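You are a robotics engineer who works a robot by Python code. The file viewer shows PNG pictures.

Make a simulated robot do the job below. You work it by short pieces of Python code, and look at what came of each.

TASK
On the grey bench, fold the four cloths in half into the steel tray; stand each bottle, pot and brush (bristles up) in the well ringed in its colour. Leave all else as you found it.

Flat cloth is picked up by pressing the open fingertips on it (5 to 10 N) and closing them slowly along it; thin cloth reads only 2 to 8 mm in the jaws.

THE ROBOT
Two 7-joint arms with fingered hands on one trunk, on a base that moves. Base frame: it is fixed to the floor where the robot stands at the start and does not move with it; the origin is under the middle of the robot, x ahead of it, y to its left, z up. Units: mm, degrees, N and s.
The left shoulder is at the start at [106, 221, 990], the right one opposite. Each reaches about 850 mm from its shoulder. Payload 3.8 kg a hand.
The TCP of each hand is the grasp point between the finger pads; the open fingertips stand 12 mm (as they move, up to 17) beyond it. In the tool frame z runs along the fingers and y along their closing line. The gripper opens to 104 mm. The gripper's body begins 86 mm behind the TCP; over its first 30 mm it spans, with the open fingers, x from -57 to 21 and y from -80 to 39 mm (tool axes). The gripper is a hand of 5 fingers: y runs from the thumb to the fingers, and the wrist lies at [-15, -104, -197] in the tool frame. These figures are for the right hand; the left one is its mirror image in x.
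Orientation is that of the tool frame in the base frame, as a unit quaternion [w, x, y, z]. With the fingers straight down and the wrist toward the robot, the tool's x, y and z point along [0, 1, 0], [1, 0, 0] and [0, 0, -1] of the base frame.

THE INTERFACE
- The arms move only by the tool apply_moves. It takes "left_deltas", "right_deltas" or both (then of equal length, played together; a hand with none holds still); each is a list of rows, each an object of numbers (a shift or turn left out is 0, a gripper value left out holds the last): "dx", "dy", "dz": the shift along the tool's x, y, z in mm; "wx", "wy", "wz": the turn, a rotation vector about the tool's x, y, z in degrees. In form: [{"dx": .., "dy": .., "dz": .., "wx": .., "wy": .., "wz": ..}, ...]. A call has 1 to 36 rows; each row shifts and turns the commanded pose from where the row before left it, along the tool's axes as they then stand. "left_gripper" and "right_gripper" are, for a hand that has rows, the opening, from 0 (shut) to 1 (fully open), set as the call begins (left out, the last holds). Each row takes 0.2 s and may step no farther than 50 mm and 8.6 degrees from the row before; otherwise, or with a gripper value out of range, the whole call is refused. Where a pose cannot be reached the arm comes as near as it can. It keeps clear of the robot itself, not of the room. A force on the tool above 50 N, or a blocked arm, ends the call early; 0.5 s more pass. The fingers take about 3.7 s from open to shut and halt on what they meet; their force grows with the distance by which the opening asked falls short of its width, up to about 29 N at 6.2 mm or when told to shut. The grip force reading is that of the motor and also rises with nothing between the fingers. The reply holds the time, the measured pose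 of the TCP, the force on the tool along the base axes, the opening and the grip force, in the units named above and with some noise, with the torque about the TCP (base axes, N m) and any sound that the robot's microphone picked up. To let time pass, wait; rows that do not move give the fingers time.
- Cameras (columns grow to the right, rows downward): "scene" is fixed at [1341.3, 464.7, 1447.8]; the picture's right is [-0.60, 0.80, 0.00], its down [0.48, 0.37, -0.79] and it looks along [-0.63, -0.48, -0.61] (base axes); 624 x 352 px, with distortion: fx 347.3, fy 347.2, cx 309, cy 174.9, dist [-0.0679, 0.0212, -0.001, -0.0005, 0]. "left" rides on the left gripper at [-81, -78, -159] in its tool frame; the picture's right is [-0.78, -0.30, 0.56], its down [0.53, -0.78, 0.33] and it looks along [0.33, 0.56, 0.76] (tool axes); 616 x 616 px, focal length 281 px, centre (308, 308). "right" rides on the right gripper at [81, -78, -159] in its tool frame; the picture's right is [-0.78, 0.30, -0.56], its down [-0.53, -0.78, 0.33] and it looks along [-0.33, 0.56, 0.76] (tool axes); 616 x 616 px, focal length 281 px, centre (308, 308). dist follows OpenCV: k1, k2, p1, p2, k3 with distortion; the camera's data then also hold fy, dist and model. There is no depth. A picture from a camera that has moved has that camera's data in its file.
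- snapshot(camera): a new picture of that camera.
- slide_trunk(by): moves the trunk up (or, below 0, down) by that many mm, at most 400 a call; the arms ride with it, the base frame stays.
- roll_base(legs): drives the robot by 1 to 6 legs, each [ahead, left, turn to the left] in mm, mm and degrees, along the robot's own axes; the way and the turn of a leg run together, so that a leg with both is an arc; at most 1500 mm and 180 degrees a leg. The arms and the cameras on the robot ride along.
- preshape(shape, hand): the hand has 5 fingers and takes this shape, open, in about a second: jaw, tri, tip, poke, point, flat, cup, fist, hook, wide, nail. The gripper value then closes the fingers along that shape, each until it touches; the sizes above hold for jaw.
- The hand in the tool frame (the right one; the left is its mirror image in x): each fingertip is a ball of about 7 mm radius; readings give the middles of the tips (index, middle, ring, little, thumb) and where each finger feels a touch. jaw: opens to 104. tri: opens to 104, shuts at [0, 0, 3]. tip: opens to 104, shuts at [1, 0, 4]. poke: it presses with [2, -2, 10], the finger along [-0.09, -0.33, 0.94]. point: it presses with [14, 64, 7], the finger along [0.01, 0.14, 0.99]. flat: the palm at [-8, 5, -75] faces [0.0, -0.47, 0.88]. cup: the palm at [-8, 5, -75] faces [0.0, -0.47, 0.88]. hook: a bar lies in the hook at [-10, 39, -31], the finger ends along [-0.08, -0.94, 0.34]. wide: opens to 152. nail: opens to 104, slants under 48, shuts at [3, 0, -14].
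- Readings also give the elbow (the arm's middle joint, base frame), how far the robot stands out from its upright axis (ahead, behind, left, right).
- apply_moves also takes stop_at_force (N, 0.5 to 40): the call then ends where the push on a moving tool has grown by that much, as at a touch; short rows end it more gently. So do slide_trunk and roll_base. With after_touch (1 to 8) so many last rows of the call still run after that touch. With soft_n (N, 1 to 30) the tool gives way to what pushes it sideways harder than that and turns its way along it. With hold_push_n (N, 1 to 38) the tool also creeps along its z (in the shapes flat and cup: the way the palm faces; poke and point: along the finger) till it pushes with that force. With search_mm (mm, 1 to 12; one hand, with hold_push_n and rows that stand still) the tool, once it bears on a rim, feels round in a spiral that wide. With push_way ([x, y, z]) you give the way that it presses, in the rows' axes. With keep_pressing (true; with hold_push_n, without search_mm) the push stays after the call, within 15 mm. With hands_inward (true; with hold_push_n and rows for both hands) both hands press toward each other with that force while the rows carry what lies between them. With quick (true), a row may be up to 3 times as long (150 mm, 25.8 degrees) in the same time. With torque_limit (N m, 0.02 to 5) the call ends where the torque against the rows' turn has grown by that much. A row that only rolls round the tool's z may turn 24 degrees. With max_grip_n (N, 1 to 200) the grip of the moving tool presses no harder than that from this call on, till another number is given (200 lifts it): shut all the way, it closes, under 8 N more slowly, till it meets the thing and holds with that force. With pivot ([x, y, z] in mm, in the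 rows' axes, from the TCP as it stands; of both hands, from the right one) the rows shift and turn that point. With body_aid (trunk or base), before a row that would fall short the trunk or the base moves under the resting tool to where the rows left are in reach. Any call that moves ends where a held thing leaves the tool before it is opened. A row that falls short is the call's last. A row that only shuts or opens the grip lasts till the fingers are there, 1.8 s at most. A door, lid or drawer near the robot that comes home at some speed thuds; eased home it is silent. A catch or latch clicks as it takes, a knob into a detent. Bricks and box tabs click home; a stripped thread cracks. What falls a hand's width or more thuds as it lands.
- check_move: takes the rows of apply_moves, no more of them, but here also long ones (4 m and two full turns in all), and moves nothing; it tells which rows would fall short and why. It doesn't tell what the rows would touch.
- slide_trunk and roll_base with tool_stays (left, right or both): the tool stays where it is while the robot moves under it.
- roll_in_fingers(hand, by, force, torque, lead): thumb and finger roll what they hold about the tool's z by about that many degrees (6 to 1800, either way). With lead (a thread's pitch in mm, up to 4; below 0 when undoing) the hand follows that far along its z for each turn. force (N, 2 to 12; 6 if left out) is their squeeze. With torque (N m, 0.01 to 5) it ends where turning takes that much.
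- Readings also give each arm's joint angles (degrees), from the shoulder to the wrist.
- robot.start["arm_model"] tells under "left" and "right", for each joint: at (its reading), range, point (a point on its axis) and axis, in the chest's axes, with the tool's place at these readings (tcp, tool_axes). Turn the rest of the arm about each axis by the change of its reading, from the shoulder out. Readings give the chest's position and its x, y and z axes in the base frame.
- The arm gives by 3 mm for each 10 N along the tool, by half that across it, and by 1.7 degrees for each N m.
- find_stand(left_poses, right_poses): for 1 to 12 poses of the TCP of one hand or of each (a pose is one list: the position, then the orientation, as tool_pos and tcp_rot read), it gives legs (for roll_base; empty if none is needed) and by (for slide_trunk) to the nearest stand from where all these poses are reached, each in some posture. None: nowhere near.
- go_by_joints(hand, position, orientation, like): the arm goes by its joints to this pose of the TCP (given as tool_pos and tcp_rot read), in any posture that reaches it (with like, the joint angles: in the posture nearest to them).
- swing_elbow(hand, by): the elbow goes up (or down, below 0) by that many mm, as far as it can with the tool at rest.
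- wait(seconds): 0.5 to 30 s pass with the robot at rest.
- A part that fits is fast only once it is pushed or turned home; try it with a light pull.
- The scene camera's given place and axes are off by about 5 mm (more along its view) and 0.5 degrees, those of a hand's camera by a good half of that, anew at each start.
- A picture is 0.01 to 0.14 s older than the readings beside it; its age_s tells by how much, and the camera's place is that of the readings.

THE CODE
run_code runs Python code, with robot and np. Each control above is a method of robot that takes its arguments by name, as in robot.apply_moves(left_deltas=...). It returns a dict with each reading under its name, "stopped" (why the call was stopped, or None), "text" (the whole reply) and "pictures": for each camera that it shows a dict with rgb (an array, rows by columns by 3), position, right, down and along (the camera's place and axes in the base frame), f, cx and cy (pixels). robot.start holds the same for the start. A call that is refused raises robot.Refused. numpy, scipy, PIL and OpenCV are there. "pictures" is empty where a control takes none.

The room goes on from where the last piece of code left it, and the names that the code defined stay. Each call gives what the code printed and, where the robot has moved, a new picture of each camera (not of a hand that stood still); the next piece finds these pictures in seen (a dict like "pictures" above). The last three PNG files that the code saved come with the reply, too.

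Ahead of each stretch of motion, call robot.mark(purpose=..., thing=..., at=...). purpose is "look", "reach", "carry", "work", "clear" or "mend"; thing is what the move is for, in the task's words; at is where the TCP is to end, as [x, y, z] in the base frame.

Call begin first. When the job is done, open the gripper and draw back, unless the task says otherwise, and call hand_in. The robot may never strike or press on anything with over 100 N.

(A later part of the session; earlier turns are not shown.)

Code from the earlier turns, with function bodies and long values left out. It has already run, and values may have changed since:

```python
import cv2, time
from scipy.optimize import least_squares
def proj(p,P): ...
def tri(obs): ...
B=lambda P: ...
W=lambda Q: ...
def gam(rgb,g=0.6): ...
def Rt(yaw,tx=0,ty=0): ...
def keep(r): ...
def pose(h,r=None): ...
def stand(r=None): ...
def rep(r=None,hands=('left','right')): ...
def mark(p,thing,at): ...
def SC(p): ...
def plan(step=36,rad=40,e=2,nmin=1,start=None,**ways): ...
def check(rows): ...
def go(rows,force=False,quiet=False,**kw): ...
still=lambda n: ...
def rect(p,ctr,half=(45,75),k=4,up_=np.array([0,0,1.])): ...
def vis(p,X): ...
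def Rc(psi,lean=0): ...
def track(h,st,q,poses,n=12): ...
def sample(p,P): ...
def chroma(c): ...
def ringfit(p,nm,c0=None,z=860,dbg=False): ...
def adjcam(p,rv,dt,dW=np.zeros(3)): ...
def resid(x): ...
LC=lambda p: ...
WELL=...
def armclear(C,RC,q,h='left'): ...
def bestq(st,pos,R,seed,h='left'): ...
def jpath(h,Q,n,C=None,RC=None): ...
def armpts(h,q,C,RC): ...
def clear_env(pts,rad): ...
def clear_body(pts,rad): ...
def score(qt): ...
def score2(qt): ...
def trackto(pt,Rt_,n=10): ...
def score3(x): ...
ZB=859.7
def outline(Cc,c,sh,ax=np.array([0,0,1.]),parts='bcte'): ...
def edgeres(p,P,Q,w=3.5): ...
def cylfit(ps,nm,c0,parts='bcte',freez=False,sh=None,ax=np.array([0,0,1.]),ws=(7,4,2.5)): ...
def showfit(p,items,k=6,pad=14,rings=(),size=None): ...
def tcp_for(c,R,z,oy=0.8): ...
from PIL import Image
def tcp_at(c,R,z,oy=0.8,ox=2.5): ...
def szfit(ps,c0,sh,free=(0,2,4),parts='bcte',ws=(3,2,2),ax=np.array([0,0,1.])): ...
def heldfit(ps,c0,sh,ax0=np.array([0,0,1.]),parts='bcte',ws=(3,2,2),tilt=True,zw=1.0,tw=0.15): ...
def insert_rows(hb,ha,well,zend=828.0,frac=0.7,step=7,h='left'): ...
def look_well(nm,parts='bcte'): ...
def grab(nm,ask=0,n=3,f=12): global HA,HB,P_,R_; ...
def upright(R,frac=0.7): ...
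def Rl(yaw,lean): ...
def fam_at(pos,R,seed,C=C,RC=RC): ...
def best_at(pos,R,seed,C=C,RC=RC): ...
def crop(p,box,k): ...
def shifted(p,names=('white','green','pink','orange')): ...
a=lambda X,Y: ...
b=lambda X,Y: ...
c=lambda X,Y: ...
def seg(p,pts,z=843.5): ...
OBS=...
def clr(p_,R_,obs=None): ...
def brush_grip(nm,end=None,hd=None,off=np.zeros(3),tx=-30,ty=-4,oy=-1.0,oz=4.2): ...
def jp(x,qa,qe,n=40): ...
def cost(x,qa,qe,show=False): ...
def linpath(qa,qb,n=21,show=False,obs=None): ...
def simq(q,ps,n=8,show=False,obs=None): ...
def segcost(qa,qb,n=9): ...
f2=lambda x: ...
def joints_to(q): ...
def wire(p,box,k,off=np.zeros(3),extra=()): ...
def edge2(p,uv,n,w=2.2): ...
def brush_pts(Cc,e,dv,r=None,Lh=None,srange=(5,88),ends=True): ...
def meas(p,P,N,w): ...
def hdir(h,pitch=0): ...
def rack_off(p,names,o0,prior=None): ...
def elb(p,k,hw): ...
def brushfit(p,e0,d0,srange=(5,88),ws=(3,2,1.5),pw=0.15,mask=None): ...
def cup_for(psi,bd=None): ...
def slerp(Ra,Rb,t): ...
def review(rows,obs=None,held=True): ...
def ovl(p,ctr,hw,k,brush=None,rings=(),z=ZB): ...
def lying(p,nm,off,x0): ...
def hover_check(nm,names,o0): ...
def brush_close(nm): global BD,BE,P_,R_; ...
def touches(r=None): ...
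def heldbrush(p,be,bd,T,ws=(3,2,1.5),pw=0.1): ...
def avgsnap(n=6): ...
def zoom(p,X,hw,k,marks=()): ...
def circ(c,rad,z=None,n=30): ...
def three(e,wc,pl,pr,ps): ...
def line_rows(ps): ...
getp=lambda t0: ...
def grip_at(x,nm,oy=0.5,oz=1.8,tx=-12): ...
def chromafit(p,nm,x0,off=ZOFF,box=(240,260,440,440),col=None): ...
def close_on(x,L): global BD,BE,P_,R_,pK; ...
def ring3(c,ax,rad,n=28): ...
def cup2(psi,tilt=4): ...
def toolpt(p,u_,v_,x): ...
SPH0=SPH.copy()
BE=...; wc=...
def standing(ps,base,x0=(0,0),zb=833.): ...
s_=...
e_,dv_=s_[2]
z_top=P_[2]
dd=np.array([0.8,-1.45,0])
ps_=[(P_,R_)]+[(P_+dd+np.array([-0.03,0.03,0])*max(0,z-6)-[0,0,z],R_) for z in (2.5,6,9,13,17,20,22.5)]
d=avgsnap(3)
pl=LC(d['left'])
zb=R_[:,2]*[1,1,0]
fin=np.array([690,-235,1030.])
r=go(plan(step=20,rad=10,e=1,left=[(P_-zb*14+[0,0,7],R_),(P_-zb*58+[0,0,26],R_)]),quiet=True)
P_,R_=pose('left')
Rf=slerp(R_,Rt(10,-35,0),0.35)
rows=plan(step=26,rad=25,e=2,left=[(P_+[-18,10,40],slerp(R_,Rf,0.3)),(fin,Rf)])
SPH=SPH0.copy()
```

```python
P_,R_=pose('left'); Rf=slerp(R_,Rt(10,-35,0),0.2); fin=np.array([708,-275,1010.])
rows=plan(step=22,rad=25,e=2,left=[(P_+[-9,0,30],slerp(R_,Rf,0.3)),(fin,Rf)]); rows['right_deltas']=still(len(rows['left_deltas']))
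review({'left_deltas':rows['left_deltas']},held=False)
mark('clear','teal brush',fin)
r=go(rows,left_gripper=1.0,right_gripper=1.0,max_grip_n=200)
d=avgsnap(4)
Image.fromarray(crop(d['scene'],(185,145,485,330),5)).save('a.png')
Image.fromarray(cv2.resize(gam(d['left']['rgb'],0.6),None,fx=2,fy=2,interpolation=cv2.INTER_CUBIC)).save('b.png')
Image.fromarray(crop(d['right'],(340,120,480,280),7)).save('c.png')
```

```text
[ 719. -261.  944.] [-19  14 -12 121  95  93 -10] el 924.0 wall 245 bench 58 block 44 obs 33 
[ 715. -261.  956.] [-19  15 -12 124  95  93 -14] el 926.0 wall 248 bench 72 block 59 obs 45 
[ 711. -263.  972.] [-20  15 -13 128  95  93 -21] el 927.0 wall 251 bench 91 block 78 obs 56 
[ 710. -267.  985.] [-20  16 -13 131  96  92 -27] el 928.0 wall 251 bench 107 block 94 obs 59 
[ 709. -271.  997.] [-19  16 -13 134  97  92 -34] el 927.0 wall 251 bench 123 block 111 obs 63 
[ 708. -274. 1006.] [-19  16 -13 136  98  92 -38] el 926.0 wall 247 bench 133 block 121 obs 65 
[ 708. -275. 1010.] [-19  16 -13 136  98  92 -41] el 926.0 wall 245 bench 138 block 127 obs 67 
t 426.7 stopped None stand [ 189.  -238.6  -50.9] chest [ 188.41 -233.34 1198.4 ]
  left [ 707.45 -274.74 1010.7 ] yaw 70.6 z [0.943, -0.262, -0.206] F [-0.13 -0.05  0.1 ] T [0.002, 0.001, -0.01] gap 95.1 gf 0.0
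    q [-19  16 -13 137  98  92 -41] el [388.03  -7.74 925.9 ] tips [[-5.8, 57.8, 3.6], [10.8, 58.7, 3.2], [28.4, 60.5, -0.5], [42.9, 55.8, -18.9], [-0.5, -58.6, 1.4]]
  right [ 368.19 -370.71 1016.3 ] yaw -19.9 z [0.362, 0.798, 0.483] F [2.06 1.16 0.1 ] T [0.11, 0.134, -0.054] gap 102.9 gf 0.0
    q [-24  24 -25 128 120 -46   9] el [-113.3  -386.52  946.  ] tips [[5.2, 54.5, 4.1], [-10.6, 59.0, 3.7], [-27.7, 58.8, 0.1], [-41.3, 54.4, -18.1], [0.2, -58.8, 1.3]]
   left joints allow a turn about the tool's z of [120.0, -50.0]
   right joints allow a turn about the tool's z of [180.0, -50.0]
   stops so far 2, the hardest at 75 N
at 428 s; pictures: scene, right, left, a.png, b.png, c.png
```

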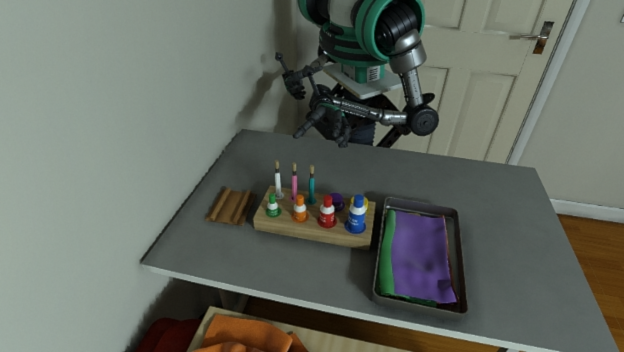

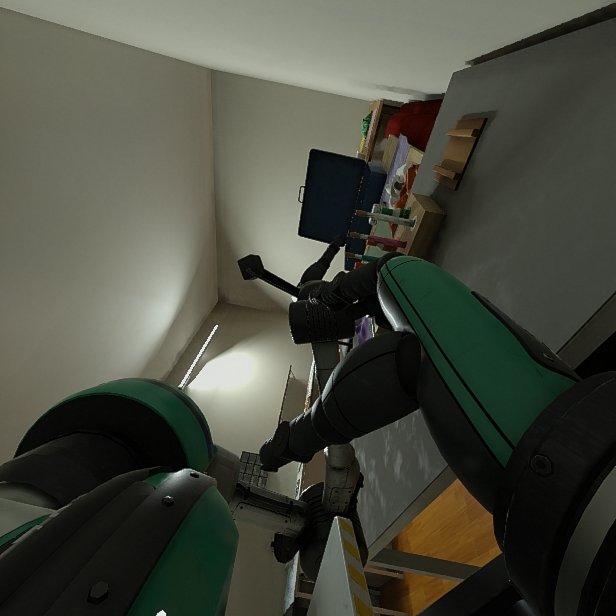

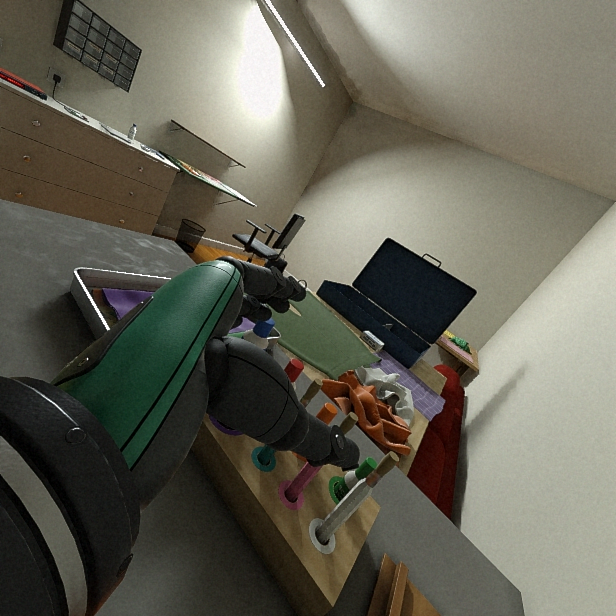

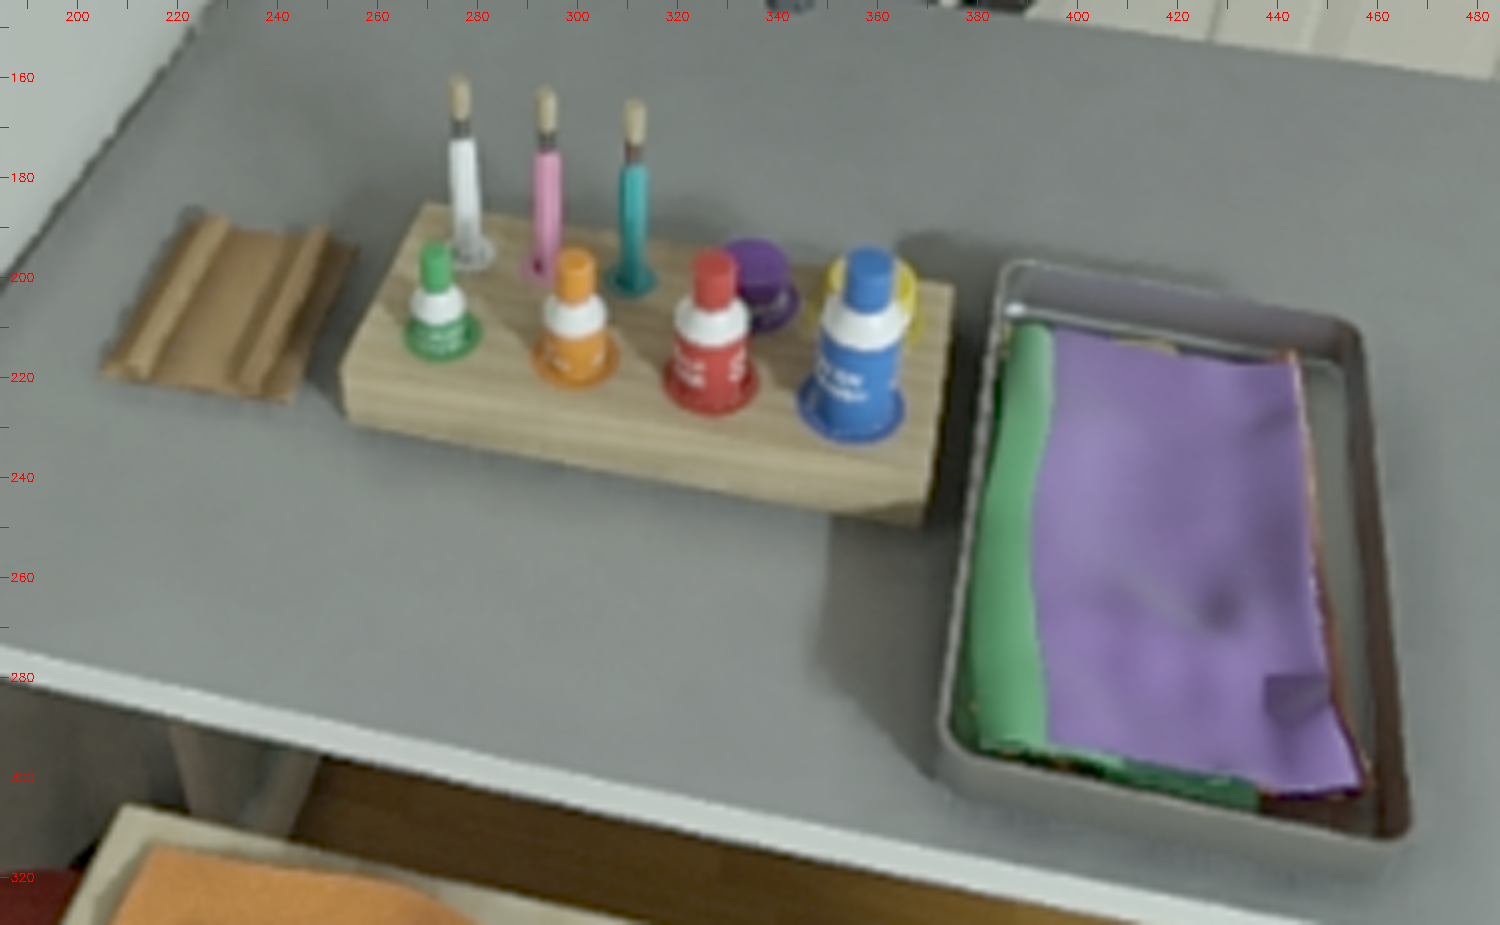

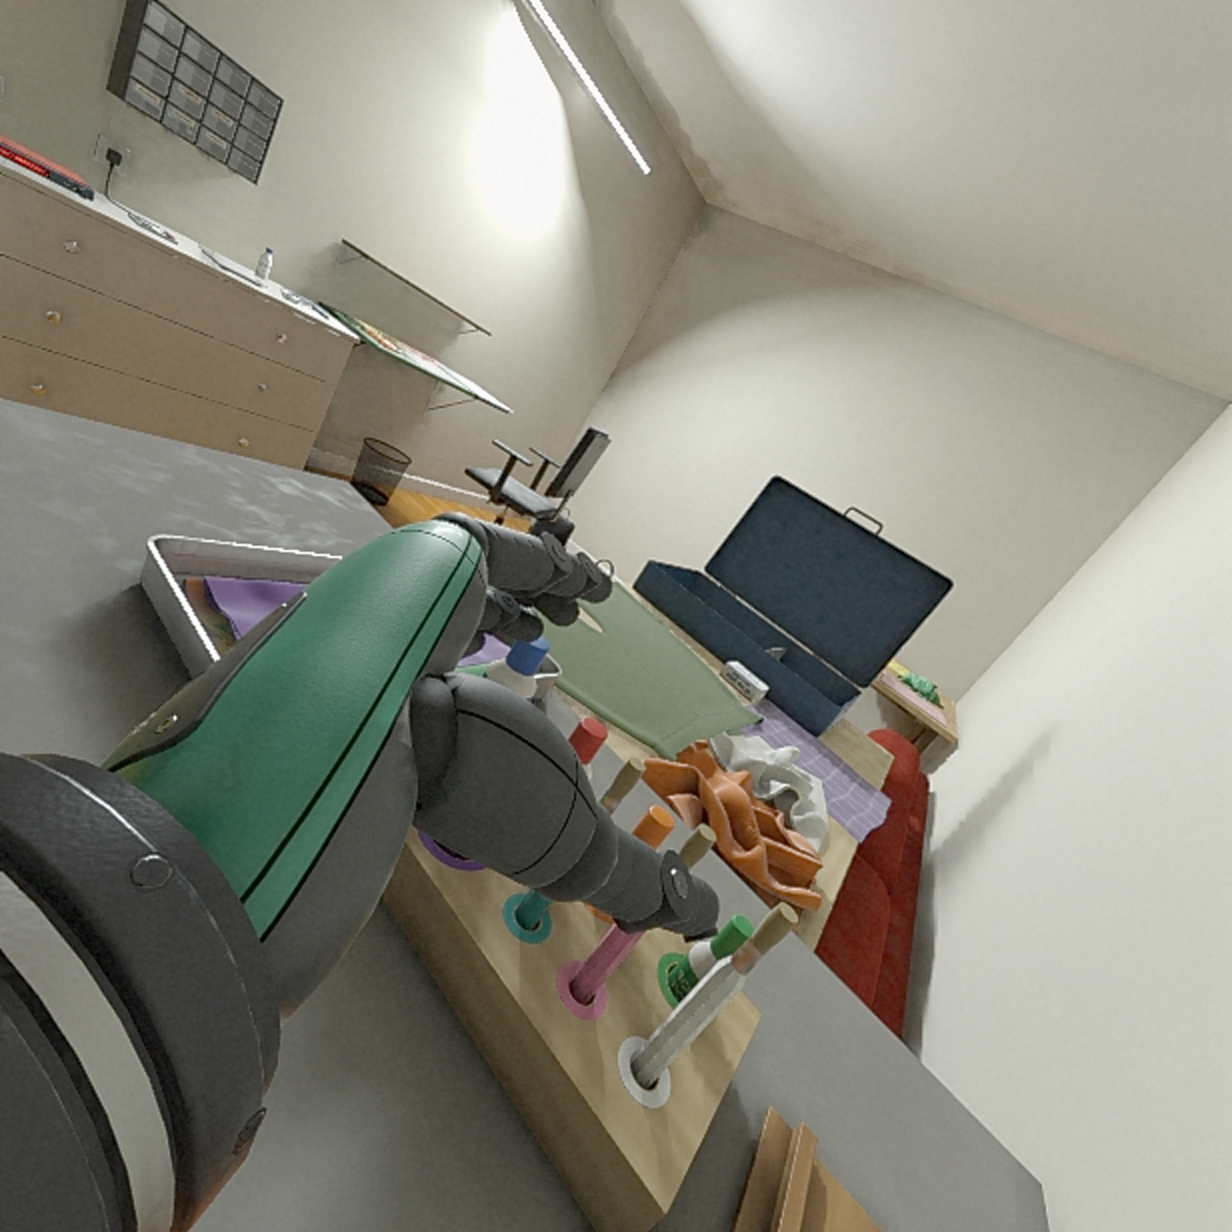

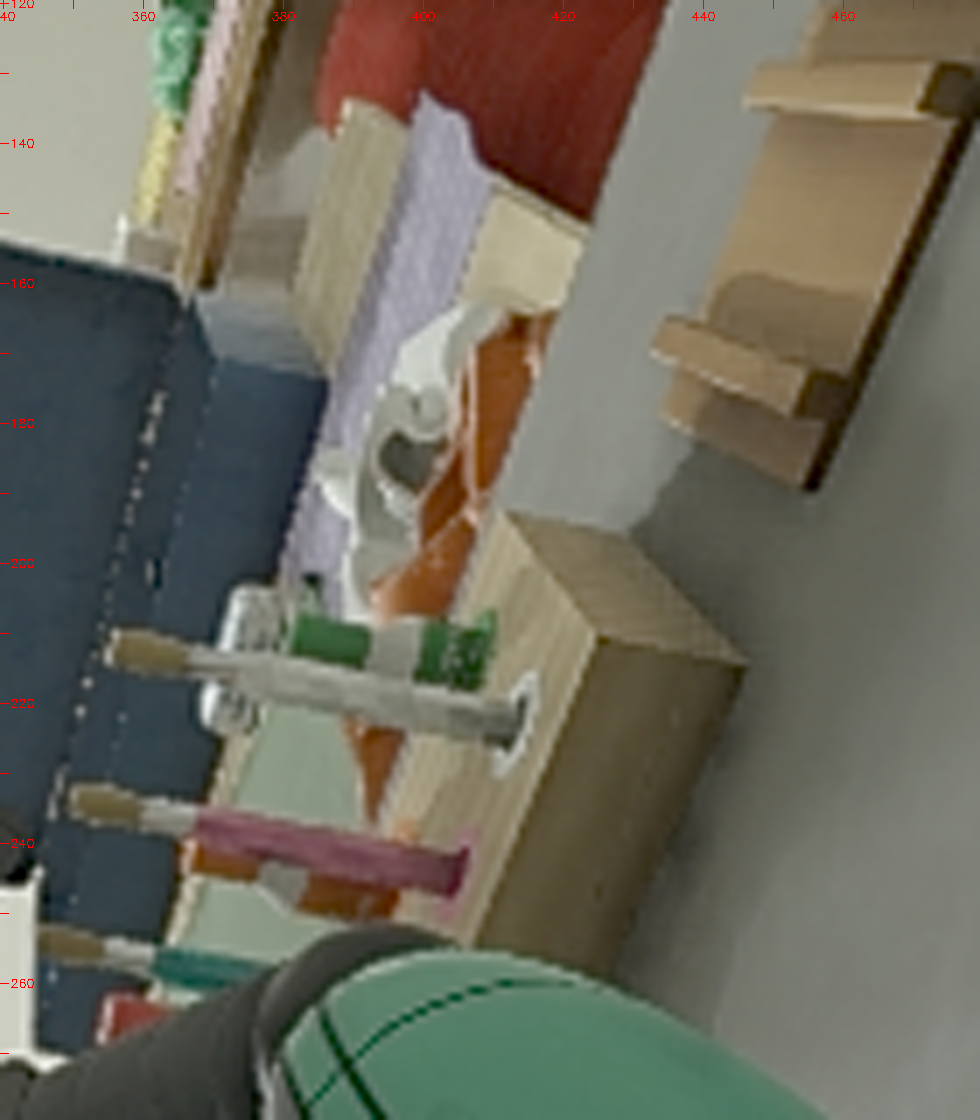

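```python
ps=SC(d['scene']); pl=LC(d['left']); pr=d['right']
for nm,a_,b_ in (('white',(460,80),(785,910)),('pink',(546,90),(705,830)),('teal',(635,102),(637,763))):
    X,res=tri([(ps,185+a_[0]/5-.5,145+a_[1]/5-.5),(pl,b_[0]/2-.25,b_[1]/2-.25)]); print(nm,'tip',B(X),res,'well',WELL[nm])
st=stand(); h=np.radians(st[2]); P_,_=pose('left')
mark('clear','bench',P_-130*np.array([np.cos(h),np.sin(h),0]))
r=keep(robot.roll_base(legs=[[-130,0,0]])); rep()
d2=avgsnap(4); Image.fromarray(crop(d2['scene'],(130,120,560,335),3)).save('a.png')
A_=d['scene']['rgb'].astype(float)[158:325,195:480]; B_=d2['scene']['rgb'].astype(float)[158:325,195:480]; print('largest change on the bench',np.abs(cv2.GaussianBlur(A_-B_,(0,0),1)).max().round(1))
```

```text
white tip [ 771.19 -353.51  968.68] [1.8, 1.8] well (771.8, -356.7)
pink tip [ 770.42 -311.02  969.05] [1.6, 1.6] well (771.8, -313.5)
teal tip [ 770.06 -268.75  968.69] [2.4, 2.4] well (771.8, -270.2)
t 429.4 stopped None stand [ 109.3 -131.1  -51.1] chest [ 104.55 -129.87 1198.3 ]
  left [ 624.09 -171.39 1011.3 ] yaw 70.6 z [0.943, -0.264, -0.204] F [-0.22 -0.01  0.3 ] T [0.001, 0.024, -0.018] gap 95.1 gf 0.0
    q [-19  16 -13 137  98  92 -41] el [305.22  94.16 925.9 ] tips [[-5.8, 57.8, 3.6], [10.8, 58.7, 3.2], [28.4, 60.5, -0.5], [42.9, 55.8, -18.9], [-0.5, -58.6, 1.4]]
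  right [ 284.66 -267.5  1016.8 ] yaw -19.9 z [0.361, 0.799, 0.481] F [2.12 1.79 0.3 ] T [0.058, 0.153, -0.061] gap 102.9 gf 0.0
    q [-24  24 -25 128 120 -46   9] el [-195.98 -284.57  945.9 ] tips [[5.2, 54.5, 4.1], [-10.6, 59.0, 3.7], [-27.7, 58.8, 0.1], [-41.3, 54.4, -18.1], [0.2, -58.8, 1.3]]
   stops so far 2, the hardest at 75 N
largest change on the bench 11.5
at 430 s; pictures: scene, right, left, a.png
```

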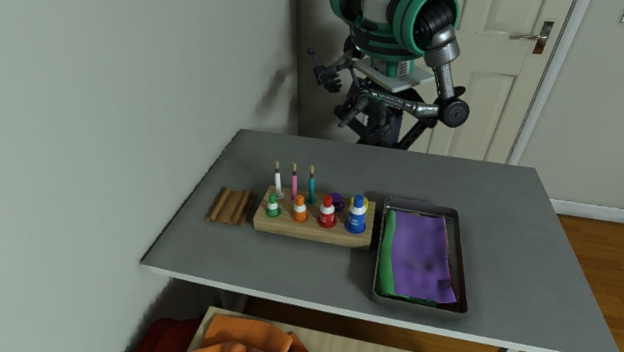

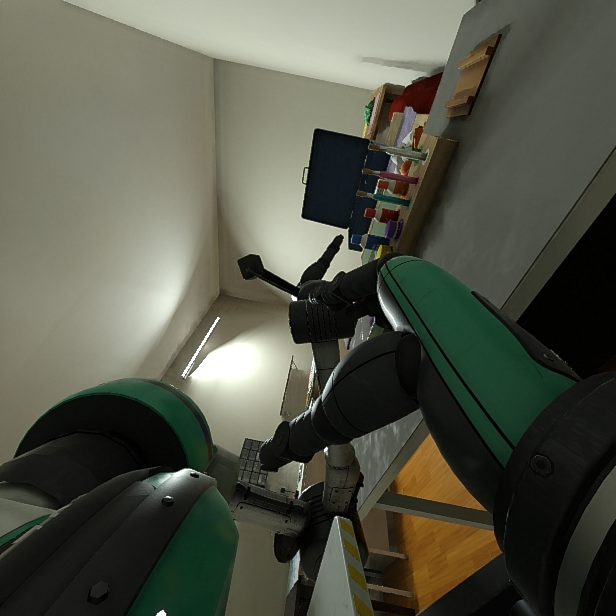

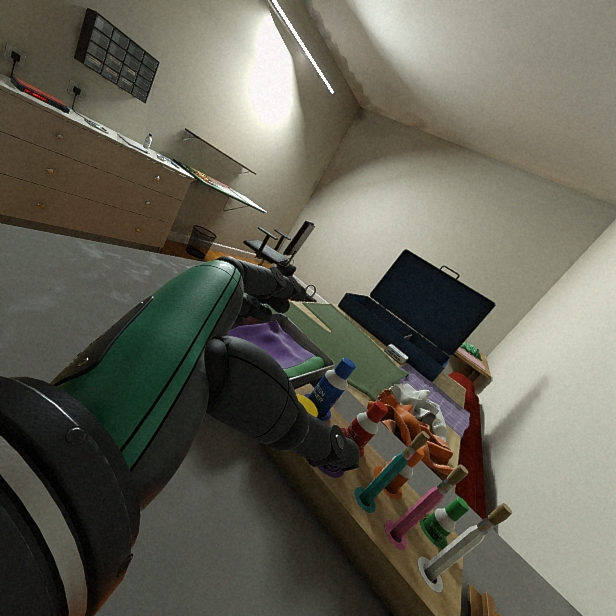

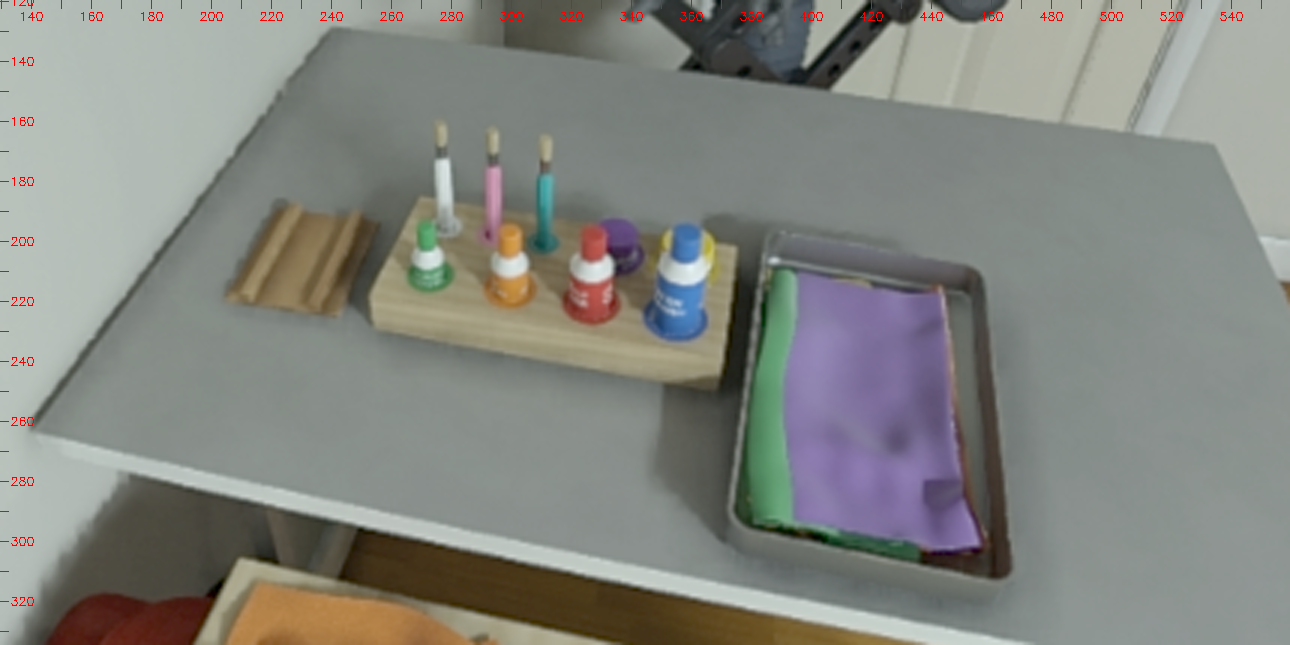

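Request:
hand_in()

```text
Handed in.
```

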